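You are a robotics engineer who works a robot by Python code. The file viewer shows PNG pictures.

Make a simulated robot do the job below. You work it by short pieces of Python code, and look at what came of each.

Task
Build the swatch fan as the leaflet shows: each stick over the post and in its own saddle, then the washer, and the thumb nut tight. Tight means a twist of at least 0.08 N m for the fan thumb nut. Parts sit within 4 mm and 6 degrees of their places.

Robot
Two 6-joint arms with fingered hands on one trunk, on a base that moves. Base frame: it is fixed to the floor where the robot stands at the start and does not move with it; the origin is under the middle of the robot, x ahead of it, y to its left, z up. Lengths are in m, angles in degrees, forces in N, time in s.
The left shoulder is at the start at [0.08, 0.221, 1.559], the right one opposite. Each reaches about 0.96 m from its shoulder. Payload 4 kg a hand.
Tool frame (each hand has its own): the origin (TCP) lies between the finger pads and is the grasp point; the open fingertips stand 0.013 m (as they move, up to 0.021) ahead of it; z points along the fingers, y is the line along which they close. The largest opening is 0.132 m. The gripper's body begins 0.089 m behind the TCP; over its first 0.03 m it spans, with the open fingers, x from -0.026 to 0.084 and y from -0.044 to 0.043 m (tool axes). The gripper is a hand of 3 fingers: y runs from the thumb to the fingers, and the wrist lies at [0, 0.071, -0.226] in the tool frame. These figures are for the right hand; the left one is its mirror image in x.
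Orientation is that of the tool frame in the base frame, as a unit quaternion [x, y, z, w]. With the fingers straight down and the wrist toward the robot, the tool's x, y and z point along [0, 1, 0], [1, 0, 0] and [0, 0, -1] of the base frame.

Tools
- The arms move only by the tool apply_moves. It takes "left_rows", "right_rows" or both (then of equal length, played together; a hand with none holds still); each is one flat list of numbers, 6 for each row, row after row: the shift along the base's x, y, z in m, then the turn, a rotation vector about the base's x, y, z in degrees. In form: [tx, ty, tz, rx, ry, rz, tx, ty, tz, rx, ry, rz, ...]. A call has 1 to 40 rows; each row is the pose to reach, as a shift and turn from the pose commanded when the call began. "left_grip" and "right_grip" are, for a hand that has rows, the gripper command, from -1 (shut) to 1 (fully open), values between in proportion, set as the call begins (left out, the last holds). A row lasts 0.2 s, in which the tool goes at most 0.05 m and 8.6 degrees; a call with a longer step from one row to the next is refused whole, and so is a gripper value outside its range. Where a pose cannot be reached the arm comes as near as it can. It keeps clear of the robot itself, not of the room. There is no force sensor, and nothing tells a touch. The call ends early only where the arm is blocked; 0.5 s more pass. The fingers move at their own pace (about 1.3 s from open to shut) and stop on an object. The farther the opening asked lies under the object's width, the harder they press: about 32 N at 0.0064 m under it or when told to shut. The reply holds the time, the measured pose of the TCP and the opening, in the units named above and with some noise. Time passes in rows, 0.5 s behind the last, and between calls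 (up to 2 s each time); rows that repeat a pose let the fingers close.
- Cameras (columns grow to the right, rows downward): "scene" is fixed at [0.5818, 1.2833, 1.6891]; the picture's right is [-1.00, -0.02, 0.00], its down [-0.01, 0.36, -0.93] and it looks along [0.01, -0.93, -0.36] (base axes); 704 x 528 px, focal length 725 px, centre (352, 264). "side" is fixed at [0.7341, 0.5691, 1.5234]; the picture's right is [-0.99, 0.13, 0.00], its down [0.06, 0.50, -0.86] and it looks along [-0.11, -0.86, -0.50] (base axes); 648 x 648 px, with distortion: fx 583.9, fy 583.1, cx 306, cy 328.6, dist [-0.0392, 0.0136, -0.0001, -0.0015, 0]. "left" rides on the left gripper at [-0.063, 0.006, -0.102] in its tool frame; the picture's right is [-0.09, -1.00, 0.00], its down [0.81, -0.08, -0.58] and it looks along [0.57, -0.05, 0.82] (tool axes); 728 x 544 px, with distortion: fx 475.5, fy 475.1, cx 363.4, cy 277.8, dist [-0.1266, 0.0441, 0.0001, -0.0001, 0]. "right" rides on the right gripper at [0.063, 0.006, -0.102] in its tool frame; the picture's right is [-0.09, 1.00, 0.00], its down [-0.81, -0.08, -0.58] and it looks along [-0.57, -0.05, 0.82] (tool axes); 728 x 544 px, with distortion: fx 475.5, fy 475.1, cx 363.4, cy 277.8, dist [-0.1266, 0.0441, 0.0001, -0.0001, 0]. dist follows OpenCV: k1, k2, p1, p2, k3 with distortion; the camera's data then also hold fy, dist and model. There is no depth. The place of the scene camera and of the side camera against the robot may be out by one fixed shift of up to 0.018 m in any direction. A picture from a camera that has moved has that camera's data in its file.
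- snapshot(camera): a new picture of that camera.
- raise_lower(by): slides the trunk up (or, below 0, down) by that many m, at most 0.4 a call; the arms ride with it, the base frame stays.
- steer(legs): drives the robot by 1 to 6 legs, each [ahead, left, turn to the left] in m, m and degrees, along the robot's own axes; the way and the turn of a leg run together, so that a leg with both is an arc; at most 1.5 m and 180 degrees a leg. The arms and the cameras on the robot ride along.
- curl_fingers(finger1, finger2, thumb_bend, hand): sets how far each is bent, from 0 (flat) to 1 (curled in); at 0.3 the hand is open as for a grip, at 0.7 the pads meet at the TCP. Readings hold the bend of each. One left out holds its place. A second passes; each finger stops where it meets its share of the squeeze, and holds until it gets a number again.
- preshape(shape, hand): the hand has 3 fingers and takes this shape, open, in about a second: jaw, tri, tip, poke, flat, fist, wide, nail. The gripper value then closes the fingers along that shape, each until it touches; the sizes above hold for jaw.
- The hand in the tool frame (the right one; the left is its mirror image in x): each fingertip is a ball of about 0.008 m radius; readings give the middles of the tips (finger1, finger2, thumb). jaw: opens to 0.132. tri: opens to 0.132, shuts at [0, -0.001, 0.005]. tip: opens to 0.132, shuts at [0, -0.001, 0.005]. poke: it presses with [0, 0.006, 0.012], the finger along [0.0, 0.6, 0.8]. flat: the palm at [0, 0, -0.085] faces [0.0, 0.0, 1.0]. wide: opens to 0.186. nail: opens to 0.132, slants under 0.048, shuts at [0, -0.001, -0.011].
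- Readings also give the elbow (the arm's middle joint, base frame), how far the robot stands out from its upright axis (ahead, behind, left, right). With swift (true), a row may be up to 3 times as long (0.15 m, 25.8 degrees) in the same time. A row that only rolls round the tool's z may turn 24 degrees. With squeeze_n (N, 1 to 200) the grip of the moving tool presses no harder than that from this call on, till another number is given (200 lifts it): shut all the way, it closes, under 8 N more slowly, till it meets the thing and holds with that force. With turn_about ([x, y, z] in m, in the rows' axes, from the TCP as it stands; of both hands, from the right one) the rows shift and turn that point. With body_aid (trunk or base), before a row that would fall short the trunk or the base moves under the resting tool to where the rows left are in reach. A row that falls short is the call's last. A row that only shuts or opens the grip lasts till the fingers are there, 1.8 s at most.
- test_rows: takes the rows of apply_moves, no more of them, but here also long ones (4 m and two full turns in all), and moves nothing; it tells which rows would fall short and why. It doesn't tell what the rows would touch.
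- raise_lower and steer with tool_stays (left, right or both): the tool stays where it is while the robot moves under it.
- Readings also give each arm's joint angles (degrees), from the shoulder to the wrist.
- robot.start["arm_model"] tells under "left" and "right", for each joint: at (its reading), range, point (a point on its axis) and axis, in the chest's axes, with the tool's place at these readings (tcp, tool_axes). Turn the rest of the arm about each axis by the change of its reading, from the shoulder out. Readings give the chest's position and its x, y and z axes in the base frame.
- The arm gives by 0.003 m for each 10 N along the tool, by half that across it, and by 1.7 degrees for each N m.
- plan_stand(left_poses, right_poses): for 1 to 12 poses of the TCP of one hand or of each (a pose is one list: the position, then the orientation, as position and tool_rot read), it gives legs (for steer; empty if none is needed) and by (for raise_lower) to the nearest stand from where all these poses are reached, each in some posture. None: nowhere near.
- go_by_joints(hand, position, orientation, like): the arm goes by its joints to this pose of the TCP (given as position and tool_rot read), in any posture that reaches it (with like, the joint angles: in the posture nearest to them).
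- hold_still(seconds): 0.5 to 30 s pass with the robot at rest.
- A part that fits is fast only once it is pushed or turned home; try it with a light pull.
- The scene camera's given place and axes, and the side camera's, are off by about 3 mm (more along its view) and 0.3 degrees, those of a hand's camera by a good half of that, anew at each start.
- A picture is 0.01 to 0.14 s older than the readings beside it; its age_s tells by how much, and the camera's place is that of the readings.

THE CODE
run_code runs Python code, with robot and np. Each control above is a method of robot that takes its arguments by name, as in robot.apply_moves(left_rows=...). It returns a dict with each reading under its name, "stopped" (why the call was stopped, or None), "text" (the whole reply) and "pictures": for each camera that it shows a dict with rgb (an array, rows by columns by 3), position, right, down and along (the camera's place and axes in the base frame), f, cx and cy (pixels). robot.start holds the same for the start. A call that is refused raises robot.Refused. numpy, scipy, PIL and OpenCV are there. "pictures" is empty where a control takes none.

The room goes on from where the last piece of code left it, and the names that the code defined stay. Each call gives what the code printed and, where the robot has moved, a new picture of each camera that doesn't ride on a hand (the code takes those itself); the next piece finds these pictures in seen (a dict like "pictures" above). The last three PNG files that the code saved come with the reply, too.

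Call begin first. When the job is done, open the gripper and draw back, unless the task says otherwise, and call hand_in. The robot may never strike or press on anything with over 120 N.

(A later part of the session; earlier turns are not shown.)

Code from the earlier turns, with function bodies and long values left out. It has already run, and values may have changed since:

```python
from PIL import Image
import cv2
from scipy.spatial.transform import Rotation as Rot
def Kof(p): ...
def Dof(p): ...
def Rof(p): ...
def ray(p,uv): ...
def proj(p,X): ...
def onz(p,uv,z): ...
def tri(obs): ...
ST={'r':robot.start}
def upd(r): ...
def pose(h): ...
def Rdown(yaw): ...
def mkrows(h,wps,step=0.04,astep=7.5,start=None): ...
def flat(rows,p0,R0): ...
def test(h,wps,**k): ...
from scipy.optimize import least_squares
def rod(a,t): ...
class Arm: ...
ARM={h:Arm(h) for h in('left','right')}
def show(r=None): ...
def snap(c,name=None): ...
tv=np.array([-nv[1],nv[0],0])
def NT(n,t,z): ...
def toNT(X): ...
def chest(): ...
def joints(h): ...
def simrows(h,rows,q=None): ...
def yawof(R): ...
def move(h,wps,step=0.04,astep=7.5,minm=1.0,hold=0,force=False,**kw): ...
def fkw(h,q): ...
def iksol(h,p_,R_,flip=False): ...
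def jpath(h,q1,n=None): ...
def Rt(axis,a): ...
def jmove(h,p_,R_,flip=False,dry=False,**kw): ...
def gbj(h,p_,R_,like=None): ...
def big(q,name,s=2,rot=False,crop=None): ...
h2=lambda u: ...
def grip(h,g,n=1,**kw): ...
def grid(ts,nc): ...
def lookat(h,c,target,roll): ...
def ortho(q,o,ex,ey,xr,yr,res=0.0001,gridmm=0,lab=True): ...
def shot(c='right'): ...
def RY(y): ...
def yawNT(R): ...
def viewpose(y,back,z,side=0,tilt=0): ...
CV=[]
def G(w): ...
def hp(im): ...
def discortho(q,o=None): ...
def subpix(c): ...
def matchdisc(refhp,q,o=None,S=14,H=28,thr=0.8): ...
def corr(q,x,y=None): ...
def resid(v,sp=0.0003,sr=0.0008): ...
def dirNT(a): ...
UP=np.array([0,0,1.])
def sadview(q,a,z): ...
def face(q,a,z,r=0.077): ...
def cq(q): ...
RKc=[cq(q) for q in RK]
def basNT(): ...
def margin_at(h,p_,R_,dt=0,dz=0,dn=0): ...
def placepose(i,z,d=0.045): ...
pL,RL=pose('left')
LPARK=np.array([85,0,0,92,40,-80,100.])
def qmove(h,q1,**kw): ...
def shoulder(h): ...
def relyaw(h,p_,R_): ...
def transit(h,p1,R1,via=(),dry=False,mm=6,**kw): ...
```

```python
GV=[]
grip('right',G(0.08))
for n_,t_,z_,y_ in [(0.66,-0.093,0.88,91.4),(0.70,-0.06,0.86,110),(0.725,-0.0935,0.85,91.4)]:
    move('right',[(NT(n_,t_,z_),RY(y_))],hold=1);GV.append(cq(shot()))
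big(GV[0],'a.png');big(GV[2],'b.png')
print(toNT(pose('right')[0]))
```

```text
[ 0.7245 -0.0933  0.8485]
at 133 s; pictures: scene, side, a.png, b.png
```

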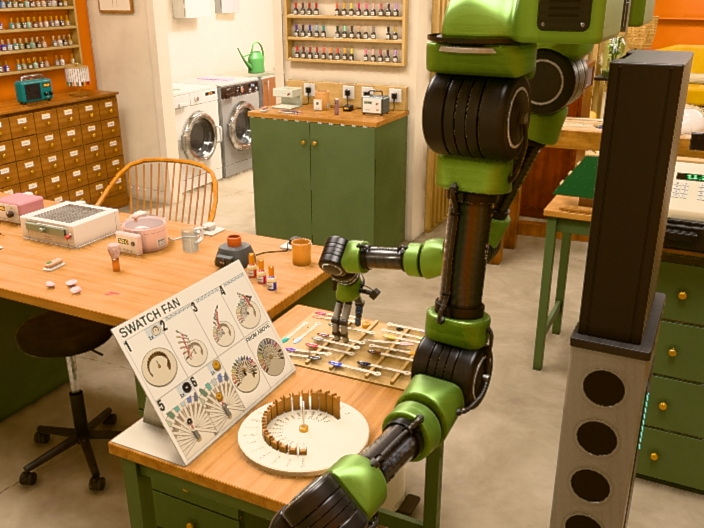

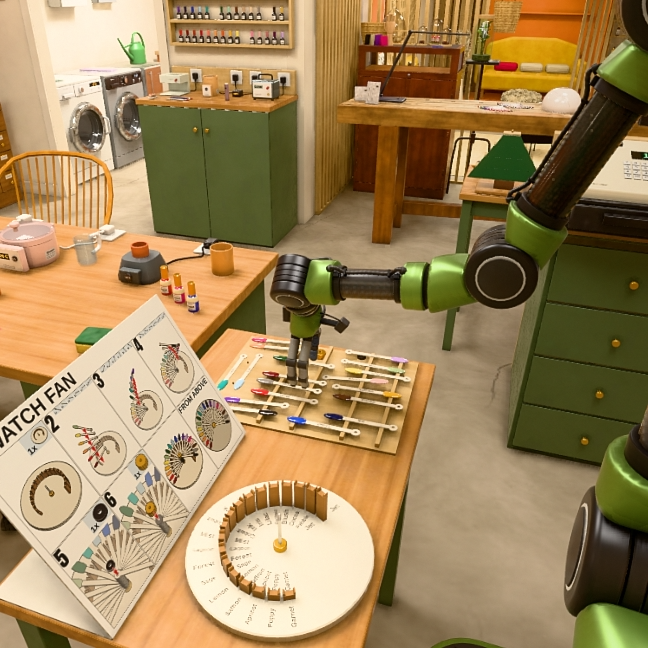

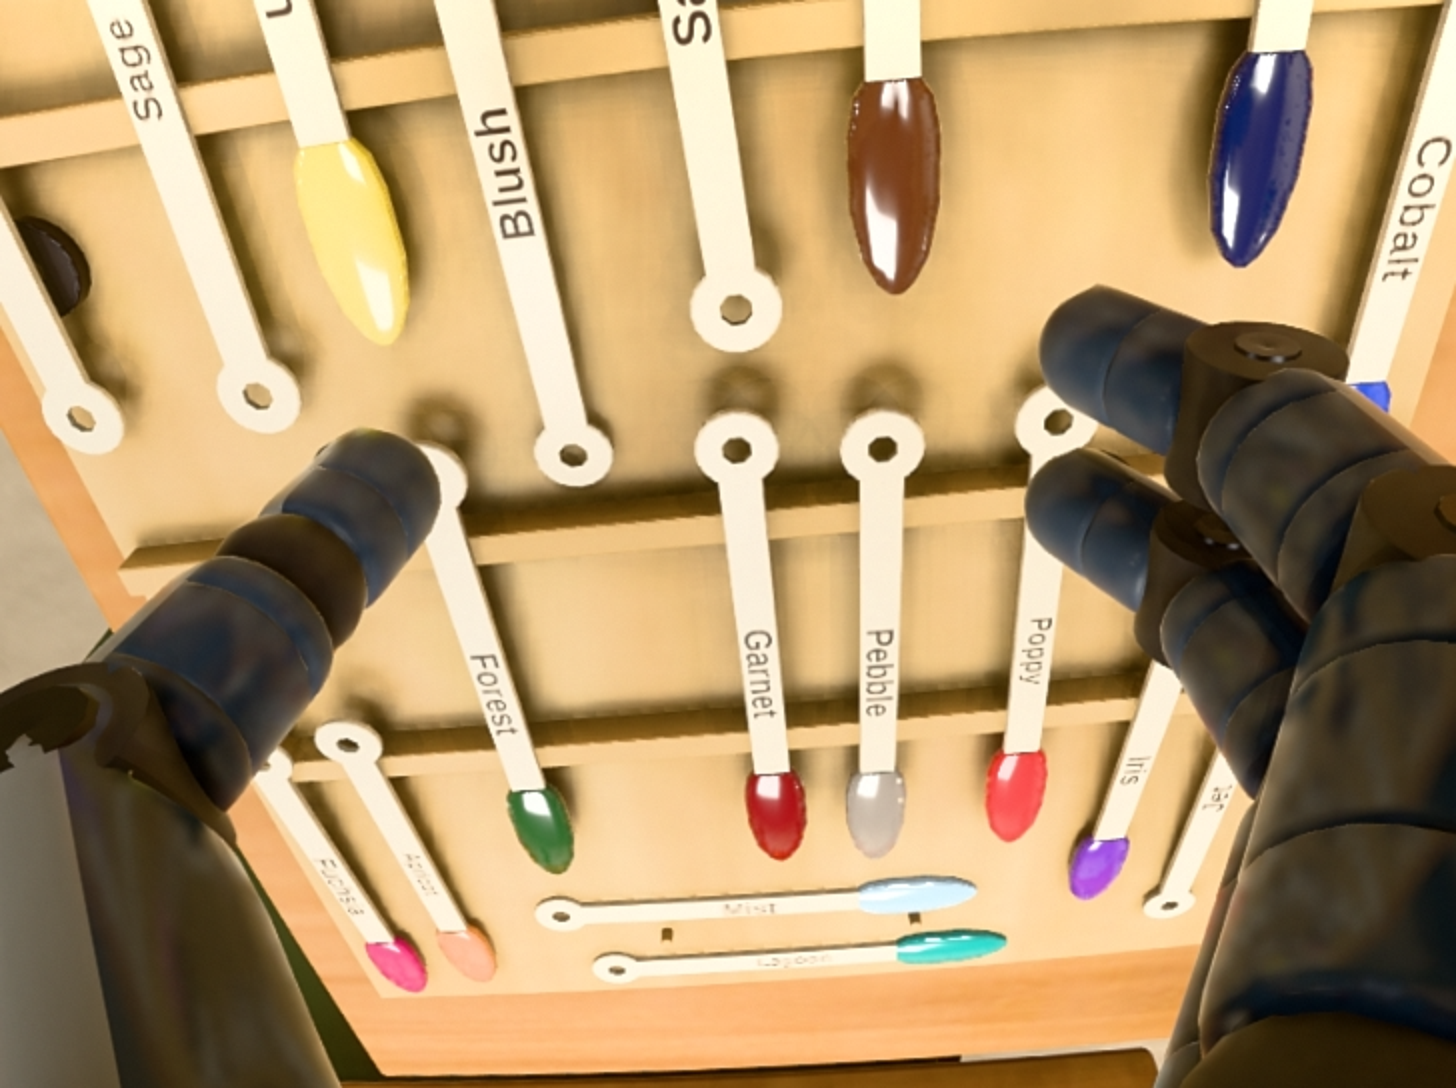

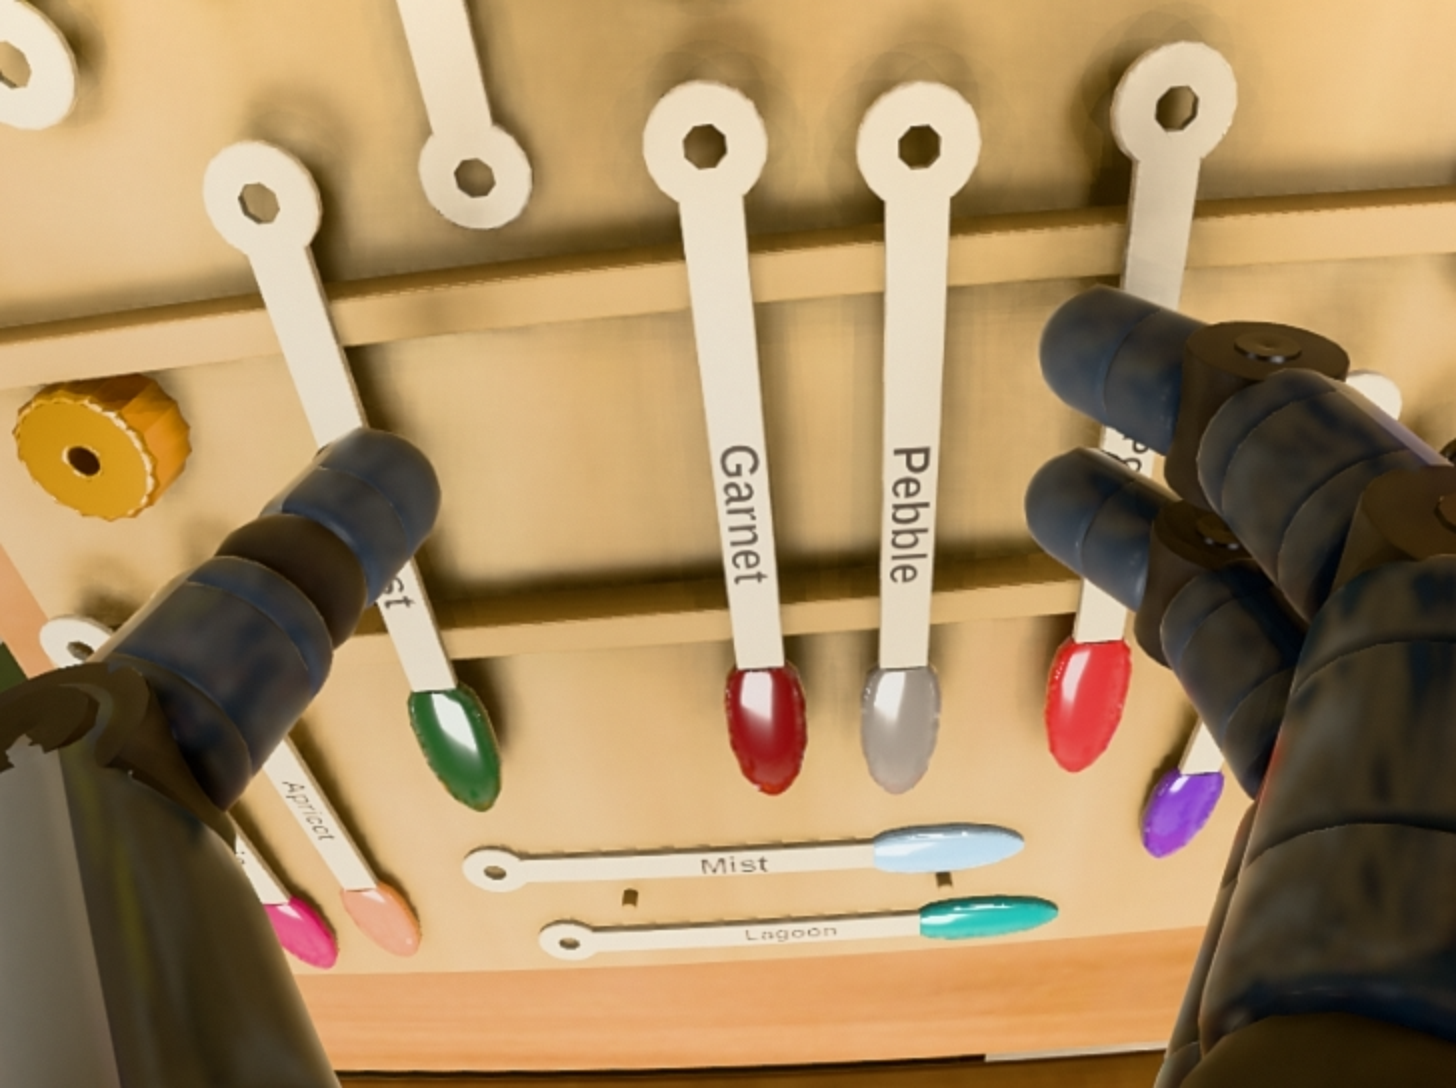

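```python
from scipy.ndimage import map_coordinates, gaussian_filter1d
DIM=dict(re=0.0080,rh=0.00275,hw=0.0045,nb=0.092)
def sframe(s):
    a=np.radians(s[3]);ex=dirNT(s[3]);ey=dirNT(s[3]+90)
    R=Rot.from_rotvec(-ey*np.radians(s[4]))*Rot.from_rotvec(ex*np.radians(s[5]))
    return NT(*s[:3]),R.apply(ex),R.apply(ey),R.apply(UP)
def smodel(D=DIM,nail=True):
    P=[];N=[];K=[]
    for a in np.radians(np.arange(48,313,6)): P.append([D['re']*np.cos(a),D['re']*np.sin(a)]);N.append([np.cos(a),np.sin(a)]);K.append(0)
    for a in np.radians(np.arange(0,360,11.25)+5.6): P.append([D['rh']*np.cos(a),D['rh']*np.sin(a)]);N.append([-np.cos(a),-np.sin(a)]);K.append(1)
    for x in np.arange(0.011,0.089,0.002):
        for sg in(1,-1): P.append([x,sg*D['hw']]);N.append([0,sg]);K.append(2)
    if nail:
        for y in np.linspace(-0.0035,0.0035,10): P.append([D['nb'],y]);N.append([1,0]);K.append(3)
    return np.array(P),np.array(N),np.array(K)
def spts(s,P):
    o,ex,ey,ez=sframe(s);return o+P[:,:1]*ex+P[:,1:2]*ey
def chan(q):
    if 'B' not in q: q['B']=q['rgb'][...,2].astype(np.float32)
    return q['B']
def edges(q,s,w,nail=True,thr=6):
    P,N,K=smodel(nail=nail);u=proj(q,spts(s,P));u2=proj(q,spts(s,P+N*1e-4));Tn=np.c_[-N[:,1],N[:,0]]
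    tg=proj(q,spts(s,P+Tn*1e-4))-u;tg/=np.linalg.norm(tg,axis=1)[:,None]
    nn=np.c_[tg[:,1],-tg[:,0]];nn*=np.sign(((u2-u)*nn).sum(1))[:,None]
    ts=np.arange(-w-2,w+2.01,0.25);B=chan(q);prof=0
    for o in(-0.7,0,0.7):
        pts=u[:,None]+tg[:,None]*o+nn[:,None]*ts[None,:,None]
        prof=prof+map_coordinates(B,[pts[...,1],pts[...,0]],order=1,mode='nearest')/3
    g=-gaussian_filter1d(prof,2.0,axis=1,order=1)*4
    gi=g[:,8:-8]*(1-0.3*(ts[8:-8]/w)**2);j=gi.argmax(1)+8;I=np.arange(len(j))
    a,b,c=g[I,j-1],g[I,j],g[I,j+1];den=a-2*b+c
    off=ts[j]+0.25*np.clip(0.5*(a-c)/np.where(den<-1e-6,den,-1e-6),-1,1)
    inner=prof[I,np.clip(j-6,0,None)]
    ok=(b>thr)&(j>8)&(j<len(ts)-9)&(u[:,0]>4)&(u[:,0]<723)&(u[:,1]>4)&(u[:,1]<539)&(inner>0.6*np.percentile(inner,70))
    return u+nn*off[:,None],nn,ok,K
def fitstick(qs,s0,free=(0,1,3),ws=(10,5,2.5,1.5),nail=True,prior=None,verbose=False):
    if isinstance(qs,dict): qs=[qs]
    s=np.array(s0,float);free=list(free);P,N,K=smodel(nail=nail);sc=np.array([1e-3,1e-3,1e-3,1,1,1])[free]
    for w in ws:
        E=[edges(q,s,w,nail) for q in qs]
        def f(x):
            t=s.copy();t[free]=x*sc
            r=np.concatenate([((proj(q,spts(t,P))-e)*nn).sum(1)[ok] for q,(e,nn,ok,_) in zip(qs,E)])
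            return r
        so=least_squares(f,s[free]/sc,loss='cauchy' if w<4 else 'soft_l1',f_scale=0.4 if w<4 else 1.0);s[free]=so.x*sc
    r=f(so.x);KK=np.concatenate([K[e[2]] for e in E])
    info=dict(n=[int((KK==k).sum()) for k in range(4)],med=[round(float(np.median(r[KK==k])),2) if (KK==k).any() else None for k in range(4)],mad=round(float(np.median(np.abs(r))),2))
    return s,info
def overlay(q,ss,s=2,crop=None,extra=None):
    im=cv2.resize(q['rgb'],None,fx=s,fy=s,interpolation=cv2.INTER_CUBIC)
    P,N,K=smodel()
    for st in ss:
        for u in proj(q,spts(st,P)): cv2.circle(im,tuple(np.round((u+0.5)*s-0.5).astype(int).tolist()),1,(255,0,0),-1)
    if extra is not None:
        for u in proj(q,extra): cv2.circle(im,tuple(np.round((u+0.5)*s-0.5).astype(int).tolist()),1,(0,200,0),-1)
    if crop: im=im[int(crop[1]*s):int(crop[3]*s),int(crop[0]*s):int(crop[2]*s)]
    return im
sG=[0.6855,-0.0945,0.824,1.4,0,0];sP=[0.687,-0.0664,0.824,0.3,0,0]
for q in GV+RKc[1:]:
    for s0 in (sG,sP):
        print(*fitstick(q,s0),'|',*fitstick(q,s0,free=(0,1,2,3)))
print(*fitstick(GV,sG,free=(0,1,2,3,4)))
Image.fromarray(overlay(GV[2],[fitstick(GV[2],sG,free=(0,1,2,3))[0]],s=3,crop=(250,20,500,420))).save('a.png')
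```

```text
[ 0.6859 -0.0948  0.824   1.6175  0.      0.    ] {'n': [45, 32, 78, 0], 'med': [-0.05, -0.02, 0.45, None], 'mad': 0.3} | [ 0.6873 -0.0949  0.8214  1.6445  0.      0.    ] {'n': [45, 32, 78, 10], 'med': [-0.36, 0.1, 0.33, 0.02], 'mad': 0.29}
[ 0.6878 -0.067   0.824   0.4272  0.      0.    ] {'n': [45, 32, 78, 0], 'med': [-0.07, -0.02, 0.28, None], 'mad': 0.24} | [ 0.6892 -0.0666  0.8213  0.421   0.      0.    ] {'n': [45, 32, 78, 10], 'med': [-0.41, 0.05, 0.15, 0.12], 'mad': 0.24}
[ 0.6889 -0.0936  0.824   1.7275  0.      0.    ] {'n': [45, 32, 78, 0], 'med': [0.15, 0.17, 0.79, None], 'mad': 0.32} | [ 0.6898 -0.0941  0.8209  1.8691  0.      0.    ] {'n': [45, 32, 78, 10], 'med': [-0.4, 0.31, 0.37, 0.07], 'mad': 0.37}
[ 0.6906 -0.066   0.824   0.6915  0.      0.    ] {'n': [45, 32, 78, 0], 'med': [0.01, 0.01, 0.65, None], 'mad': 0.31} | [ 0.6915 -0.0657  0.8209  0.5829  0.      0.    ] {'n': [45, 32, 78, 10], 'med': [-0.57, 0.16, 0.37, 0.02], 'mad': 0.38}
[ 0.6885 -0.094   0.824   1.5278  0.      0.    ] {'n': [45, 32, 78, 0], 'med': [0.05, 0.1, 0.98, None], 'mad': 0.36} | [ 0.689  -0.0942  0.8208  1.7165  0.      0.    ] {'n': [45, 32, 78, 10], 'med': [-0.62, 0.38, 0.49, 0.02], 'mad': 0.48}
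[ 0.6902 -0.0664  0.824   0.3838  0.      0.    ] {'n': [45, 32, 78, 0], 'med': [-0.09, 0.07, 0.66, None], 'mad': 0.42} | [ 0.6908 -0.0658  0.8209  0.4025  0.      0.    ] {'n': [45, 32, 78, 10], 'med': [-0.67, 0.29, 0.34, 0.05], 'mad': 0.38}
[ 0.6855 -0.0947  0.824   1.6188  0.      0.    ] {'n': [45, 32, 78, 10], 'med': [-0.3, 0.04, 0.22, 0.15], 'mad': 0.22} | [ 0.6856 -0.0947  0.8238  1.6202  0.      0.    ] {'n': [45, 32, 78, 10], 'med': [-0.32, 0.02, 0.21, 0.05], 'mad': 0.2}
[ 0.6872 -0.0665  0.824   0.3343  0.      0.    ] {'n': [45, 32, 78, 10], 'med': [-0.34, -0.23, 0.19, 0.11], 'mad': 0.23} | [ 0.6874 -0.0665  0.8237  0.3281  0.      0.    ] {'n': [45, 32, 78, 10], 'med': [-0.4, -0.2, 0.18, 0.02], 'mad': 0.22}
[ 0.6903 -0.0946  0.8158  2.0451  2.2454  0.    ] {'n': [91, 69, 228, 22], 'med': [-0.56, 0.36, 0.1, -0.01], 'mad': 0.53}
at 133 s; pictures: a.png
```

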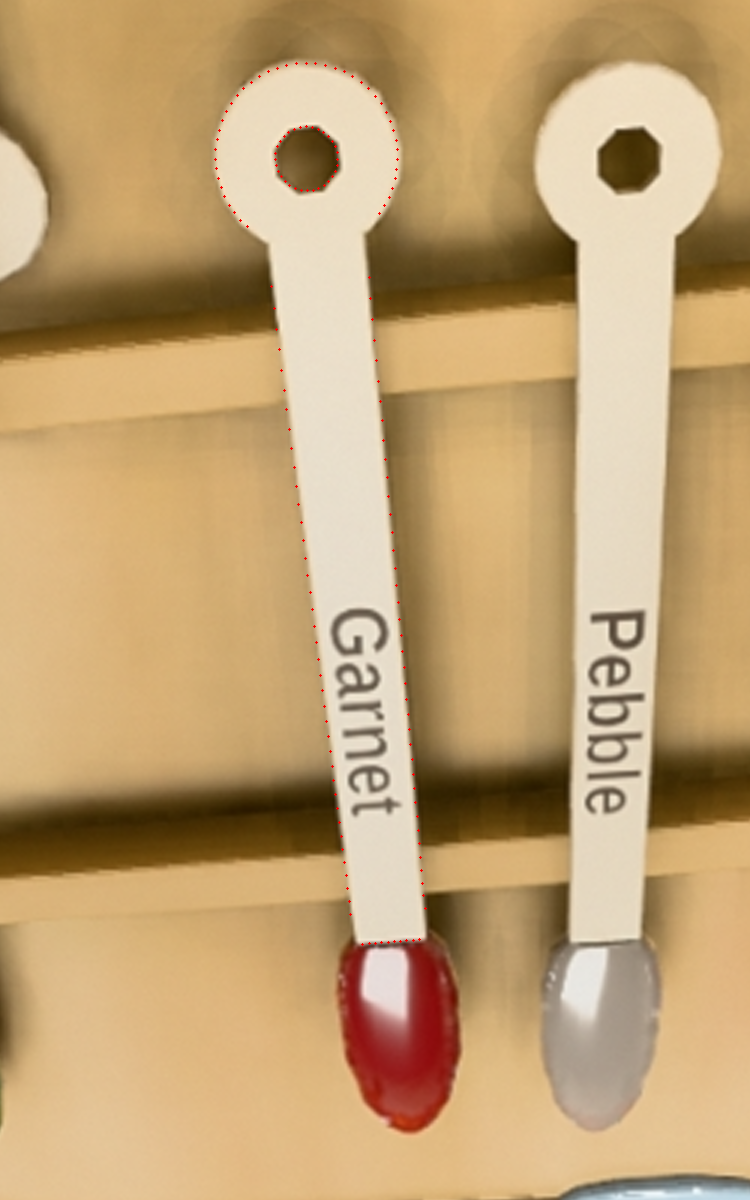

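```python
grip('right',1)
for n_,t_,z_,y_ in [(0.70,-0.08,0.90,91),(0.66,-0.08,0.96,91),(0.60,-0.05,0.96,100),(0.60,-0.08,0.89,91),(0.66,-0.02,0.87,120),(0.70,-0.08,0.86,91),(0.74,-0.13,0.88,140),(0.72,-0.09,0.86,91)]:
    move('right',[(NT(n_,t_,z_),RY(y_))],hold=1);GV.append(cq(shot()))
DIM['hw']=0.0044;DIM['re']=0.00815;DIM['rh']=0.00285
for q in GV+RKc:
    o=[]
    for s0 in ([0.688,-0.0945,0.822,1.6,0,0],[0.6897,-0.0664,0.822,0.4,0,0]):
        try:
            s,i=fitstick(q,s0,free=(0,1,2,3),ws=(12,8,5,2.5,1.5));o.append((s[:4],i['n'],i['mad']))
        except Exception as e: o.append(None)
    print(toNT(q['position']),*o)
```

```text
[ 0.5985 -0.0911  0.9834] (array([ 0.6874, -0.0949,  0.8213,  1.6502]), [45, 32, 78, 10], 0.15) (array([ 0.6893, -0.0666,  0.8212,  0.4232]), [45, 32, 78, 10], 0.11)
[ 0.6424 -0.0766  0.9624] (array([ 0.69  , -0.094 ,  0.8207,  1.8354]), [45, 32, 78, 10], 0.14) (array([ 0.6917, -0.0657,  0.8208,  0.5886]), [45, 32, 78, 10], 0.13)
[ 0.6628 -0.089   0.9521] (array([ 0.6891, -0.0942,  0.8207,  1.6999]), [45, 32, 78, 10], 0.17) (array([ 0.6909, -0.0659,  0.8207,  0.4612]), [45, 32, 78, 10], 0.19)
[ 0.6375 -0.0766  1.003 ] (array([ 0.6875, -0.0958,  0.8216,  1.6526]), [45, 32, 78, 10], 0.12) (array([ 0.6893, -0.0675,  0.8214,  0.4403]), [45, 32, 78, 10], 0.14)
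[ 0.5995 -0.0747  1.062 ] (array([ 0.6874, -0.0951,  0.823 ,  1.5855]), [45, 32, 78, 10], 0.11) (array([ 0.6894, -0.0668,  0.8225,  0.4065]), [45, 32, 78, 10], 0.15)
[ 0.5371 -0.0568  1.0636] (array([ 0.6845, -0.0936,  0.8237,  1.9678]), [45, 32, 78, 10], 0.13) (array([ 0.687 , -0.0655,  0.8222,  0.8066]), [45, 32, 78, 10], 0.14)
[ 0.5387 -0.0772  0.9936] (array([ 0.685 , -0.0952,  0.8214,  1.4746]), [45, 32, 78, 10], 0.12) (array([ 0.6871, -0.067 ,  0.8212,  0.2457]), [45, 32, 78, 10], 0.15)
[ 0.6058 -0.0432  0.9719] (array([ 0.6878, -0.0918,  0.8224,  1.769 ]), [45, 32, 28, 0], 0.24) (array([ 0.69  , -0.0638,  0.8216,  0.4755]), [45, 32, 78, 10], 0.14)
[ 0.6368 -0.0767  0.9626] (array([ 0.6874, -0.0949,  0.8216,  1.5216]), [45, 32, 78, 10], 0.14) (array([ 0.6892, -0.0666,  0.8215,  0.2978]), [45, 32, 78, 10], 0.15)
[ 0.6985 -0.1743  0.983 ] (array([ 0.6901, -0.0975,  0.8212,  1.7979]), [45, 32, 78, 10], 0.18) (array([ 0.6918, -0.0691,  0.8211,  0.6535]), [45, 32, 78, 10], 0.1)
[ 0.6584 -0.0861  0.9636] (array([ 0.6888, -0.0935,  0.8214,  1.4095]), [45, 32, 78, 10], 0.16) (array([ 0.6907, -0.0653,  0.8215,  0.1516]), [45, 32, 78, 10], 0.18)
[ 0.4598 -0.0949  1.0748] (array([ 0.6831, -0.0947,  0.8264,  1.6525]), [45, 32, 78, 10], 0.14) (array([ 0.6857, -0.0665,  0.8255,  0.4377]), [45, 32, 78, 10], 0.14)
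[ 0.5878 -0.0935  1.0524] (array([ 0.6857, -0.0947,  0.8236,  1.6039]), [45, 32, 78, 10], 0.12) (array([ 0.6874, -0.0665,  0.8237,  0.3624]), [45, 32, 78, 10], 0.1)
at 145 s; pictures: scene, side
```

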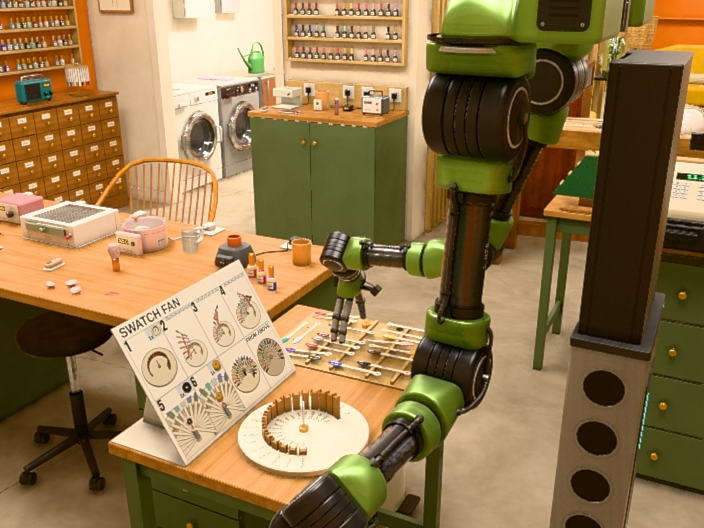

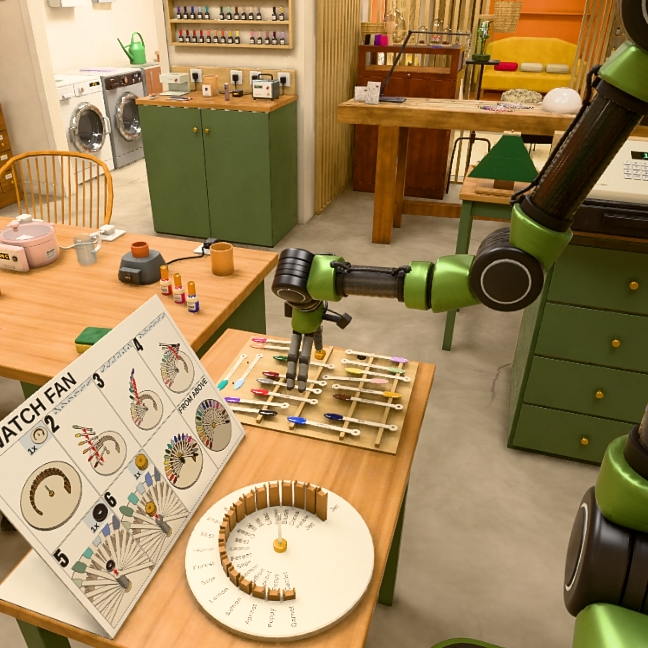

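```python
Cs=[];Hs=[]
for k,q in enumerate(GV+RKc):
    s,i=fitstick(q,[0.6897,-0.0664,0.822,0.4,0,0],free=(0,1,2,3),ws=(12,8,5,2.5,1.5));Cs.append(toNT(q['position']));Hs.append(s[:3])
Cs=np.array(Cs);Hs=np.array(Hs)
for sel in (slice(0,13),slice(0,11)):
    f=lambda x:(Cs[sel]+x[0]*(Hs[sel]-Cs[sel])-x[1:]).ravel()
    so=least_squares(f,[1,0.69,-0.066,0.82]);print(so.x,so.fun.std(),92*so.x[0]);print((so.fun.reshape(-1,3)*1000).round(1).T)
```

```text
[ 1.0277  0.6915 -0.0658  0.8169] 0.000753561372470035 94.54604979990704
[[ 0.3  1.5  0.1 -0.8  0.4 -0.4 -0.4  0.8 -0.8  0.1  0.   0.5 -1.3]
 [-0.1  0.4  0.6 -1.4 -0.8  0.1 -0.9  1.4 -0.5 -0.4  1.2  0.1  0.1]
 [-0.2 -0.   0.2 -0.6 -1.  -1.4 -0.4  0.5  0.7 -0.3  0.6  1.7  0.4]]
[ 1.0252  0.6914 -0.0659  0.8172] 0.000706677158457146 94.31482498609357
[[ 0.2  1.5  0.2 -0.8  0.3 -0.7 -0.6  0.7 -0.9  0.2  0.1]
 [-0.1  0.4  0.6 -1.3 -0.7  0.2 -0.8  1.6 -0.5 -0.6  1.2]
 [-0.   0.1  0.3 -0.3 -0.7 -1.  -0.3  0.7  0.8 -0.2  0.7]]
at 145 s; pictures: none, as the robot has not moved
```

```python
DIM.update(hw=0.00452,re=0.00837,rh=0.00293,nb=0.0945)
# camera in tool frame, averaged from readings
Rs=[];ps=[]
for q in CV:
    Rt_=Rot.from_quat(q['tq']).as_matrix();Rs.append(Rt_.T@Rof(q));ps.append(Rt_.T@(q['position']-q['tp']))
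CT_R=Rot.from_matrix(np.array(Rs)).mean().as_matrix();CT_p=np.mean(ps,0);print(CT_p,np.std(ps,0))
def rshot():
    q=shot('right');c=cq(q);c['TR']=Rof(q)@CT_R.T;return c
def intool(q,s):
    o,ex,ey,ez=sframe(s);R=q['TR'];return R.T@(o-q['tp']),R.T@ex,R.T@ez
def report(q,s):
    o,ex,ez=intool(q,s);k=o[0]/-ex[0];m=o+ex*k
    print('hole in tool mm',(o*1000).round(1),'mid y,z',(m[1:]*1000).round(2),'yaw',round(np.degrees(np.arctan2(ex[1],-ex[0])),2),'pitch',round(np.degrees(np.arcsin(-ex[2])),2))
def grasppose(s,d,ztop,H=True,yoff=0):
    o,ex,ey,ez=sframe(s);x=-ex if H else ex;z=-ez;y=np.cross(z,x)
    R=Rot.from_matrix(np.array([x,y,z]).T)
    return o+ex*d-z*ztop-y*yoff,R
S={'Garnet':np.array([0.6898,-0.0942,0.817,1.65,0,0]),'Pebble':np.array([0.6915,-0.0658,0.817,0.4,0,0])}
q=rshot();S['Garnet'],i=fitstick(q,S['Garnet'],free=(0,1,2,3));print(S['Garnet'],i)
upd(robot.preshape(shape='nail',hand='right'));grip('right',G(0.03));r=grip('right',G(0.013),n=2);print(r['right_gripper_width'],r['right_fingertips'])
p_,R_=grasppose(S['Garnet'],0.045,0.008)
move('right',[(p_,R_)],hold=1)
q=rshot();s,i=fitstick(q,S['Garnet'],free=(0,1,2,3));print(s,i);report(q,s)
Image.fromarray(overlay(q,[s])).save('a.png')
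```

```text
[ 0.0628  0.006  -0.1034] [0.0007 0.0008 0.0013]
[ 0.6896 -0.0937  0.8175  1.4076  0.      0.    ] {'n': [45, 32, 78, 10], 'med': [-0.1, -0.05, 0.14, -0.02], 'mad': 0.16}
0.0119 [[0.0121, 0.0137, -0.0113], [-0.0119, 0.0135, -0.0113], [0.0005, -0.0143, -0.0118]]
[ 0.6891 -0.0945  0.8177  1.6051  0.      0.    ] {'n': [40, 32, 78, 10], 'med': [-0.17, 0.07, 0.3, -0.02], 'mad': 0.27}
hole in tool mm [44.9 -0.2  7.2] mid y,z [-0.21  7.28] yaw 0.03 pitch -0.09
at 151 s; pictures: scene, side, a.png
```

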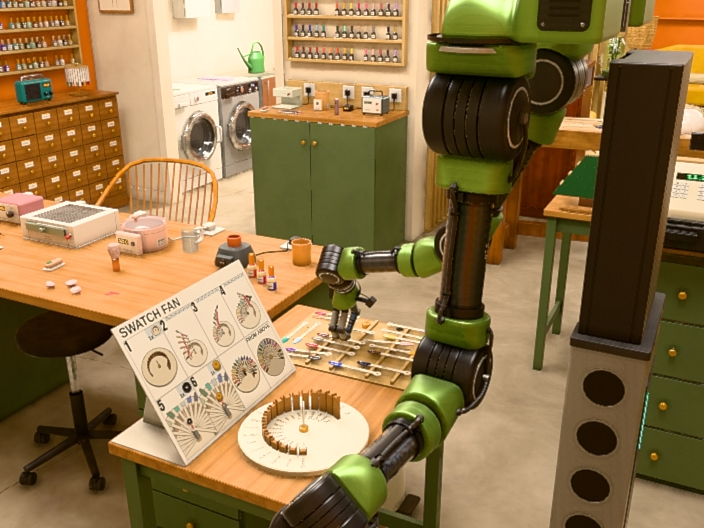

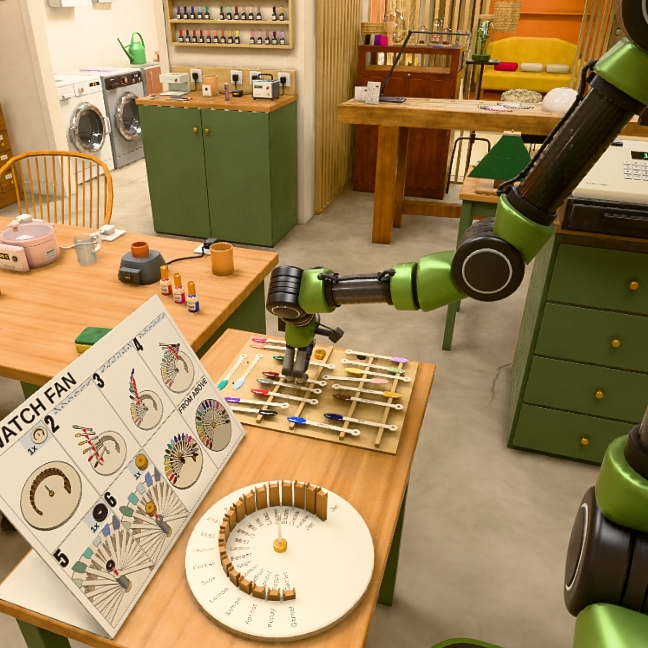

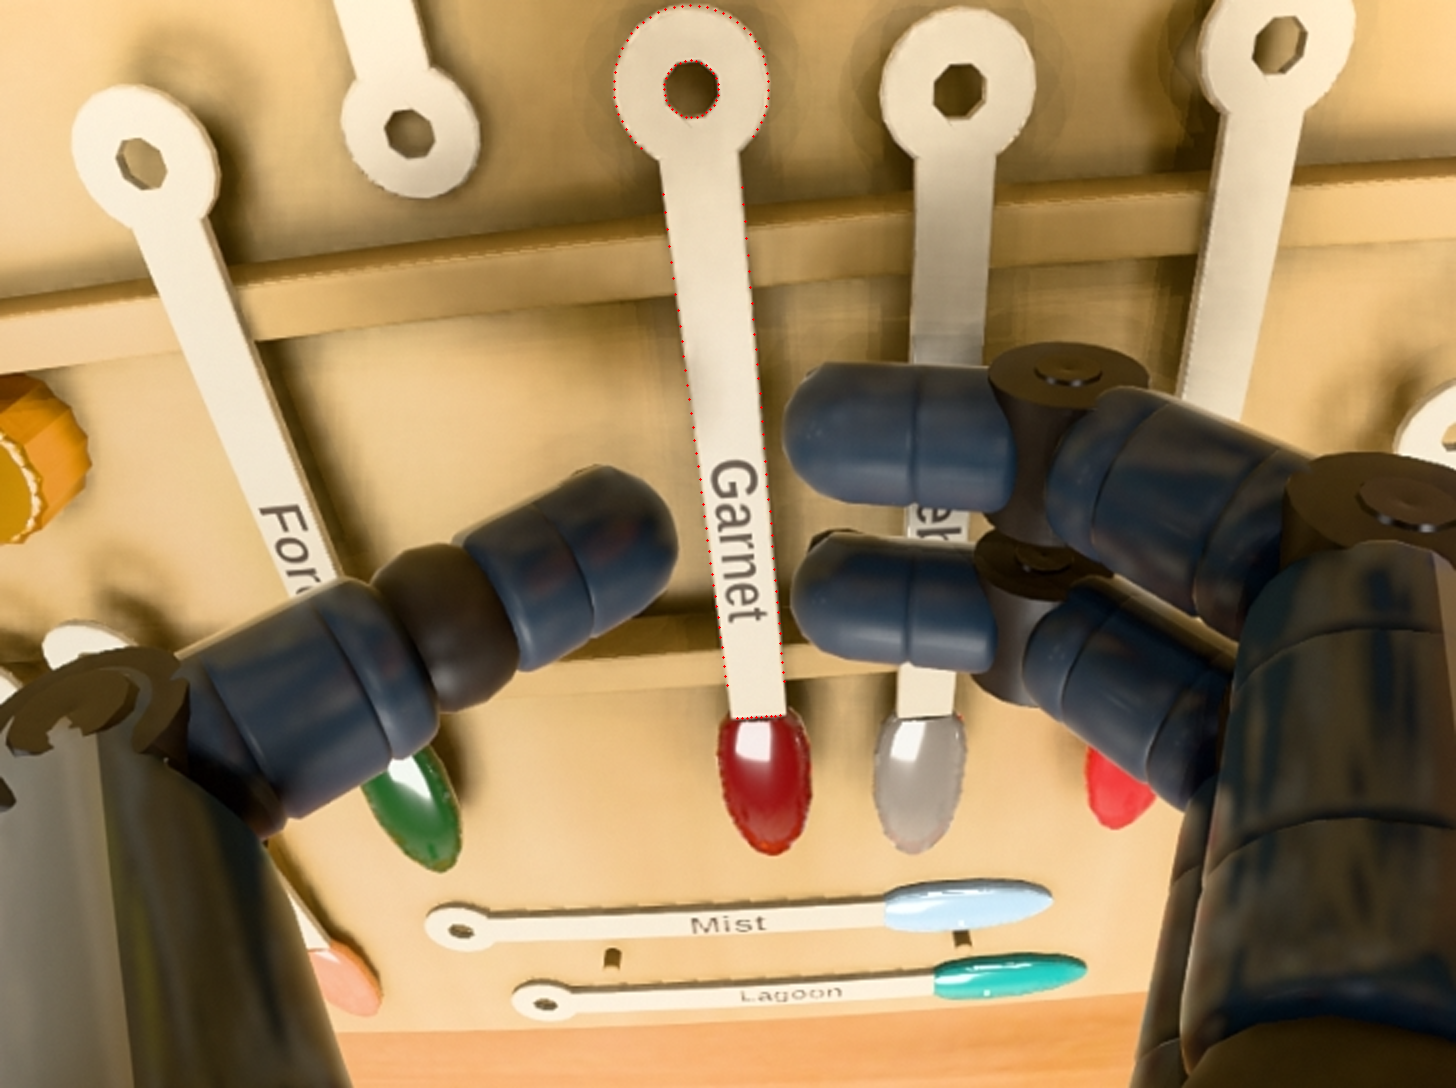

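```python
def rel(h,dp=(0,0,0),rv=(0,0,0),n=1,hold=0,**kw):
    row=np.r_[dp,rv];rows=[row*(i+1)/n for i in range(n)]+[row]*hold
    k={h+'_rows':[float(x) for x in np.ravel(rows)]}
    for a,b in kw.items(): k[(h+'_grip') if a=='grip' else a]=b
    r=upd(robot.apply_moves(**k))
    if r['stopped'] or 'out of reach' in r['text']: print(r['text']);raise RuntimeError('stopped')
    return r
def probe(tag):
    q=rshot();s,i=fitstick(q,S['Garnet'],free=(0,1,2,3));o,ex,ez=intool(q,s)
    print(tag,ST['r']['time_s'],'tp',toNT(q['tp']),'cam',toNT(q['position']),'stick',s[:4],'cam-stick',((toNT(q['position'])-s[:3])*1000).round(2),ST['r']['chest position'])
probe('start')
for dz in (0.03,-0.03):
    rel('right',(0,0,dz));probe('moved')
    for k in range(3): upd(robot.hold_still(seconds=0.5));probe('held')
```

```text
start 151.0 tp [ 0.734  -0.0931  0.825 ] cam [ 0.6728 -0.0897  0.9283] stick [ 0.6891 -0.0945  0.8177  1.6061] cam-stick [-16.24   4.88 110.56] [0.2559, 0.1209, 1.5111]
moved 151.9 tp [ 0.7345 -0.0928  0.8544] cam [ 0.6733 -0.09    0.9566] stick [ 0.6898 -0.0953  0.8163  1.586 ] cam-stick [-16.49   5.28 140.32] [0.2557, 0.121, 1.511]
held 152.4 tp [ 0.7345 -0.0927  0.8549] cam [ 0.6733 -0.0899  0.9571] stick [ 0.6892 -0.0951  0.8167  1.5902] cam-stick [-15.9    5.2  140.38] [0.2556, 0.121, 1.511]
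held 152.9 tp [ 0.7347 -0.0927  0.8548] cam [ 0.6735 -0.0899  0.957 ] stick [ 0.6892 -0.0951  0.8168  1.5813] cam-stick [-15.72   5.22 140.21] [0.2558, 0.1209, 1.511]
held 153.4 tp [ 0.7347 -0.0927  0.8548] cam [ 0.6735 -0.0899  0.957 ] stick [ 0.6893 -0.0951  0.8168  1.5755] cam-stick [-15.74   5.21 140.2 ] [0.2558, 0.1209, 1.511]
moved 154.0 tp [ 0.7342 -0.0936  0.8247] cam [ 0.6741 -0.0894  0.9249] stick [ 0.6897 -0.0939  0.8147  1.6209] cam-stick [-15.66   4.5  110.18] [0.2562, 0.1211, 1.5116]
held 154.5 tp [ 0.7334 -0.094   0.8236] cam [ 0.6731 -0.0907  0.9267] stick [ 0.6897 -0.0957  0.8174  1.5507] cam-stick [-16.56   4.93 109.32] [0.2557, 0.1215, 1.5116]
held 155.0 tp [ 0.7334 -0.094   0.8238] cam [ 0.6731 -0.0907  0.9269] stick [ 0.6896 -0.0957  0.8175  1.5427] cam-stick [-16.41   4.91 109.33] [0.2553, 0.1203, 1.5112]
held 155.5 tp [ 0.7334 -0.094   0.8237] cam [ 0.6731 -0.0907  0.9268] stick [ 0.6895 -0.0957  0.8175  1.5459] cam-stick [-16.39   4.91 109.26] [0.2554, 0.1203, 1.5112]
at 156 s; pictures: scene, side
```

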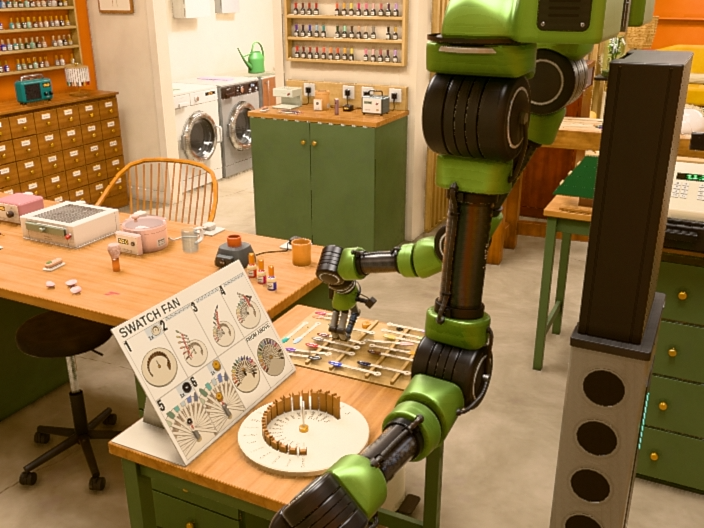

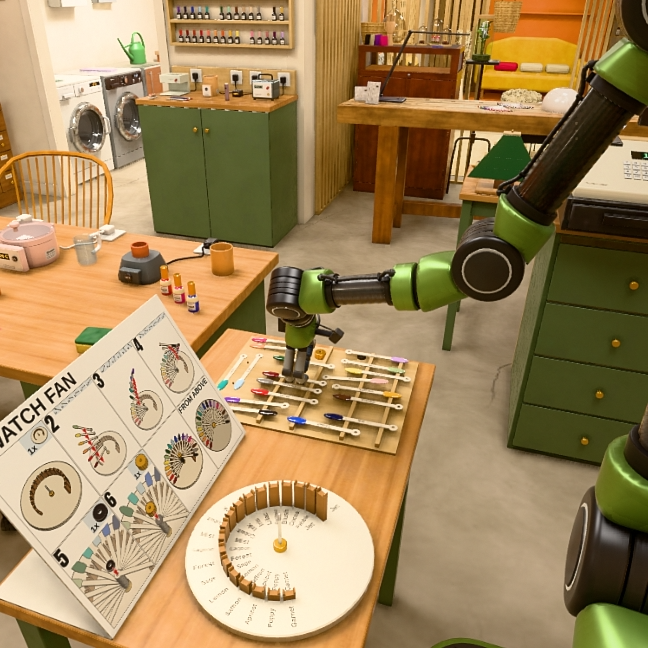

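```python
def settle(s=1.0): return upd(robot.hold_still(seconds=s))
tp=[]
for k in range(6): tp.append(settle(0.5)['right_fingertips'])
print(np.mean(tp,0),np.std(tp,0))
q=shot();Rt_=Rot.from_quat(q['tq']).as_matrix();print(Rt_.T@(q['position']-q['tp']),np.degrees(Rot.from_matrix((Rt_.T@Rof(q))@CT_R.T).as_rotvec()))
CT_p=Rt_.T@(q['position']-q['tp'])
def sphere_outline(q,c,r):
    v=c-q['position'];D=np.linalg.norm(v);v/=D;a=np.cross(v,[0,0,1.]);a/=np.linalg.norm(a);b=np.cross(v,a)
    t=np.linspace(0,2*np.pi,60)[:,None];return c-v*r*r/D+(np.cos(t)*a+np.sin(t)*b)*r*np.sqrt(1-r*r/D/D)
q=rshot();ex=np.vstack([sphere_outline(q,q['tp']+q['TR']@c,0.008) for c in np.mean(tp,0)])
Image.fromarray(overlay(q,[],s=5,crop=(250,150,500,360),extra=ex)).save('a.png')
```

```text
[[ 0.0116  0.0156 -0.0105]
 [-0.012   0.0139 -0.01  ]
 [ 0.0005 -0.0143 -0.0118]] [[0. 0. 0.]
 [0. 0. 0.]
 [0. 0. 0.]]
[ 0.062   0.0055 -0.1032] [ 0.0424 -0.0202 -0.128 ]
at 159 s; pictures: scene, side, a.png
```

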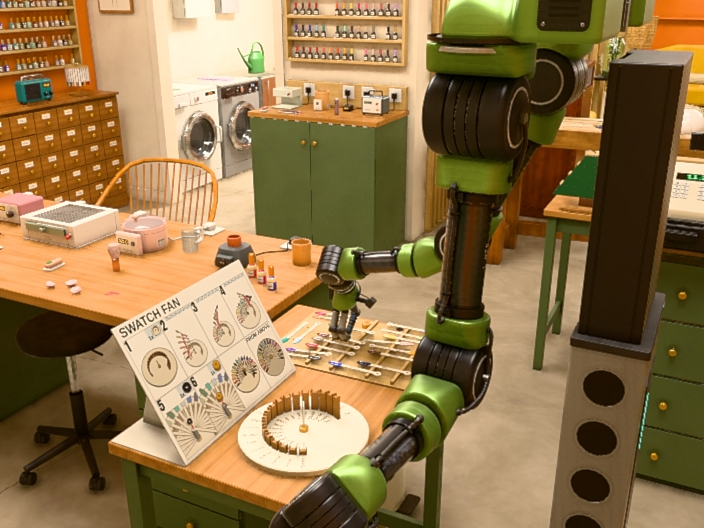

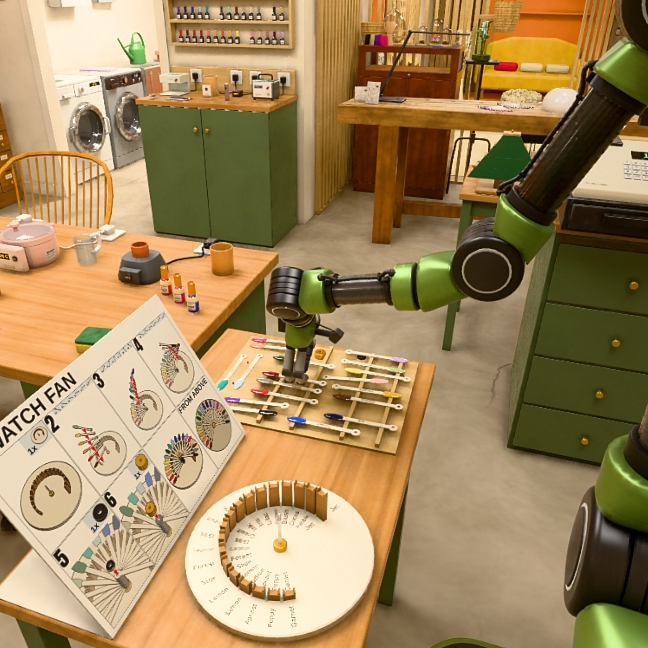

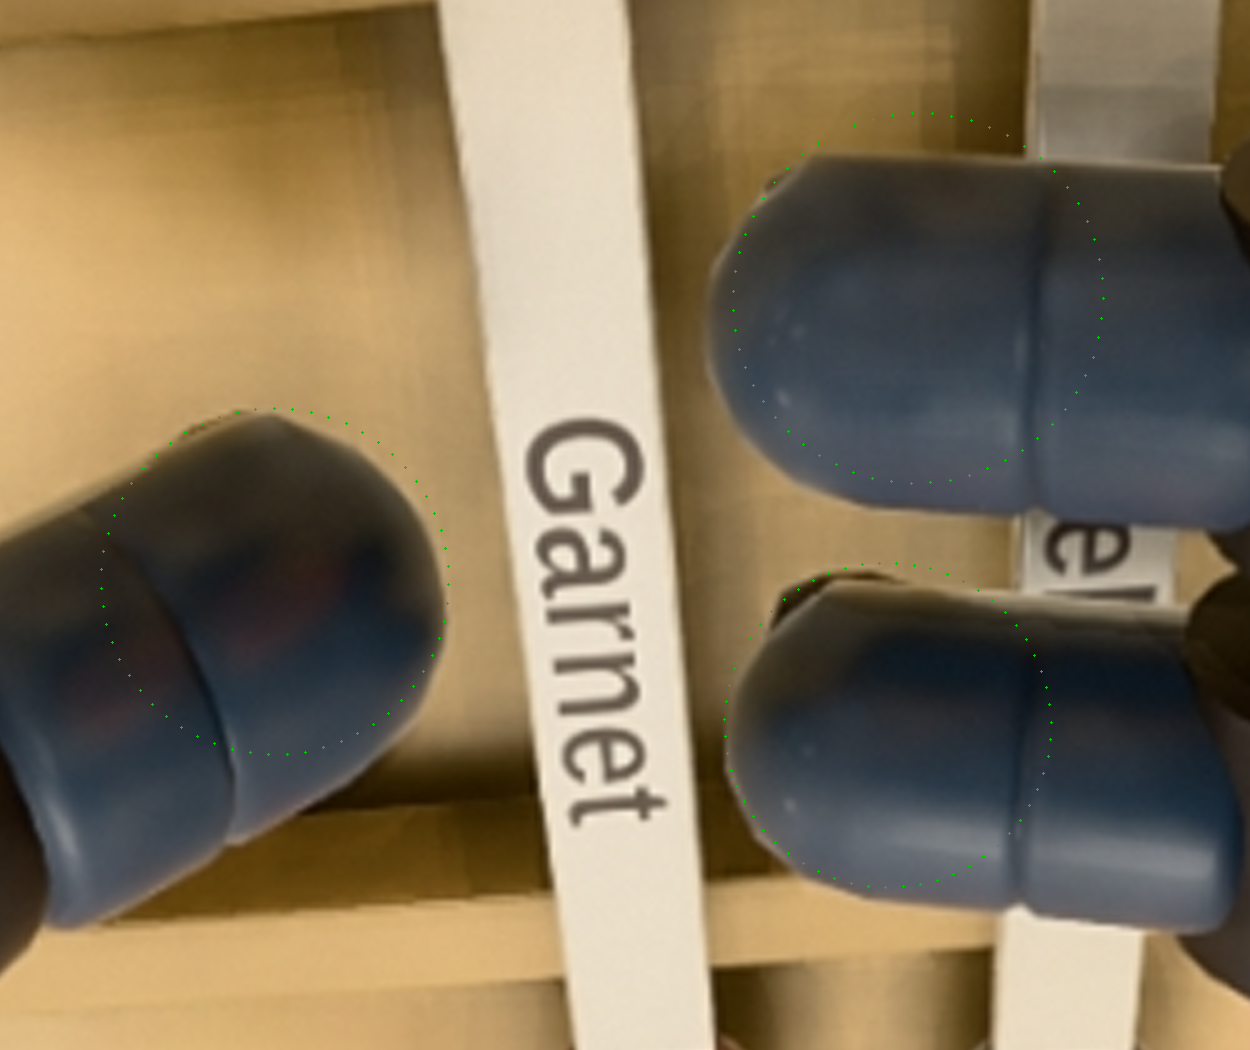

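```python
CT_p=np.array([0.0628,0.006,-0.1023])
def rshot():
    q=shot('right');c=cq(q);c['TR']=Rof(q)@CT_R.T;c['tp0']=q['tp'];c['tp']=q['position']-c['TR']@CT_p;return c
def ease(h,dp,rv=(0,0,0),vmax=0.01,wait=0.7,**kw):
    dp=np.array(dp,float);rv=np.array(rv,float)
    n=max(2,int(np.ceil(1.57*np.linalg.norm(dp)/vmax)),int(np.ceil(1.57*np.linalg.norm(rv)/5)),int(np.ceil(np.sqrt(np.linalg.norm(dp)/0.0006))))
    n=min(n,40);ss=0.5-0.5*np.cos(np.pi*np.arange(1,n+1)/n)
    k={h+'_rows':[float(x) for s in ss for x in np.r_[dp*s,rv*s]]}
    for a,b in kw.items(): k[(h+'_grip') if a=='grip' else a]=b
    r=upd(robot.apply_moves(**k))
    if r['stopped'] or 'out of reach' in r['text']: print(r['text']);raise RuntimeError('stopped')
    if wait: settle(wait)
    return r
def goto_cam(q,p_,R_,**kw):
    return ease('right',p_-q['tp'],np.degrees((R_*Rot.from_matrix(q['TR']).inv()).as_rotvec()),**kw)
def look(name,free=(0,1,2,3),others=(),**kw):
    q=rshot();s,i=fitstick(q,S[name],free=free,**kw);S[name]=s;print(name,s,i);report(q,s)
    for o in others:
        S[o],i=fitstick(q,S[o]);print('   ',o,S[o],i['mad'])
    return q,s
q,s=look('Garnet',others=['Pebble'])
goto_cam(q,*grasppose(s,0.045,-0.002));q,s=look('Garnet',others=['Pebble']);print(ST['r']['right_fingertips'])
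goto_cam(q,*grasppose(s,0.045,-0.0055));q,s=look('Garnet',others=['Pebble']);print(ST['r']['right_fingertips'])
Image.fromarray(overlay(q,[s])).save('a.png')
```

```text
Garnet [ 0.6895 -0.0956  0.8175  1.543   0.      0.    ] {'n': [45, 32, 78, 10], 'med': [-0.34, 0.01, 0.33, -0.01], 'mad': 0.3}
hole in tool mm [44.8 -0.   7.1] mid y,z [-0.01  7.1 ] yaw 0.01 pitch -0.02
    Pebble [ 0.6916 -0.0664  0.817   0.1365  0.      0.    ] 0.3
Garnet [ 0.6886 -0.095   0.8169  1.495   0.      0.    ] {'n': [44, 32, 78, 10], 'med': [-0.25, 0.07, 0.37, -0.06], 'mad': 0.33}
hole in tool mm [45.5  0.1 -1.7] mid y,z [ 0.06 -1.58] yaw -0.02 pitch -0.15
    Pebble [ 0.6905 -0.0661  0.817   0.2878  0.      0.    ] 0.47
[[0.0116, 0.0156, -0.0105], [-0.012, 0.0139, -0.01], [0.0005, -0.0143, -0.0118]]
Garnet [ 0.6908 -0.095   0.8159  1.5233  0.      0.    ] {'n': [41, 32, 78, 10], 'med': [-0.32, 0.15, 0.4, 0.01], 'mad': 0.33}
hole in tool mm [45.8  0.1 -3.6] mid y,z [ 0.14 -3.55] yaw -0.02 pitch -0.08
    Pebble [ 0.6925 -0.0662  0.817   0.3177  0.      0.    ] 0.43
[[0.0124, 0.0138, -0.0105], [-0.0127, 0.0139, -0.0108], [0.0005, -0.0143, -0.0118]]
at 162 s; pictures: scene, side, a.png
```

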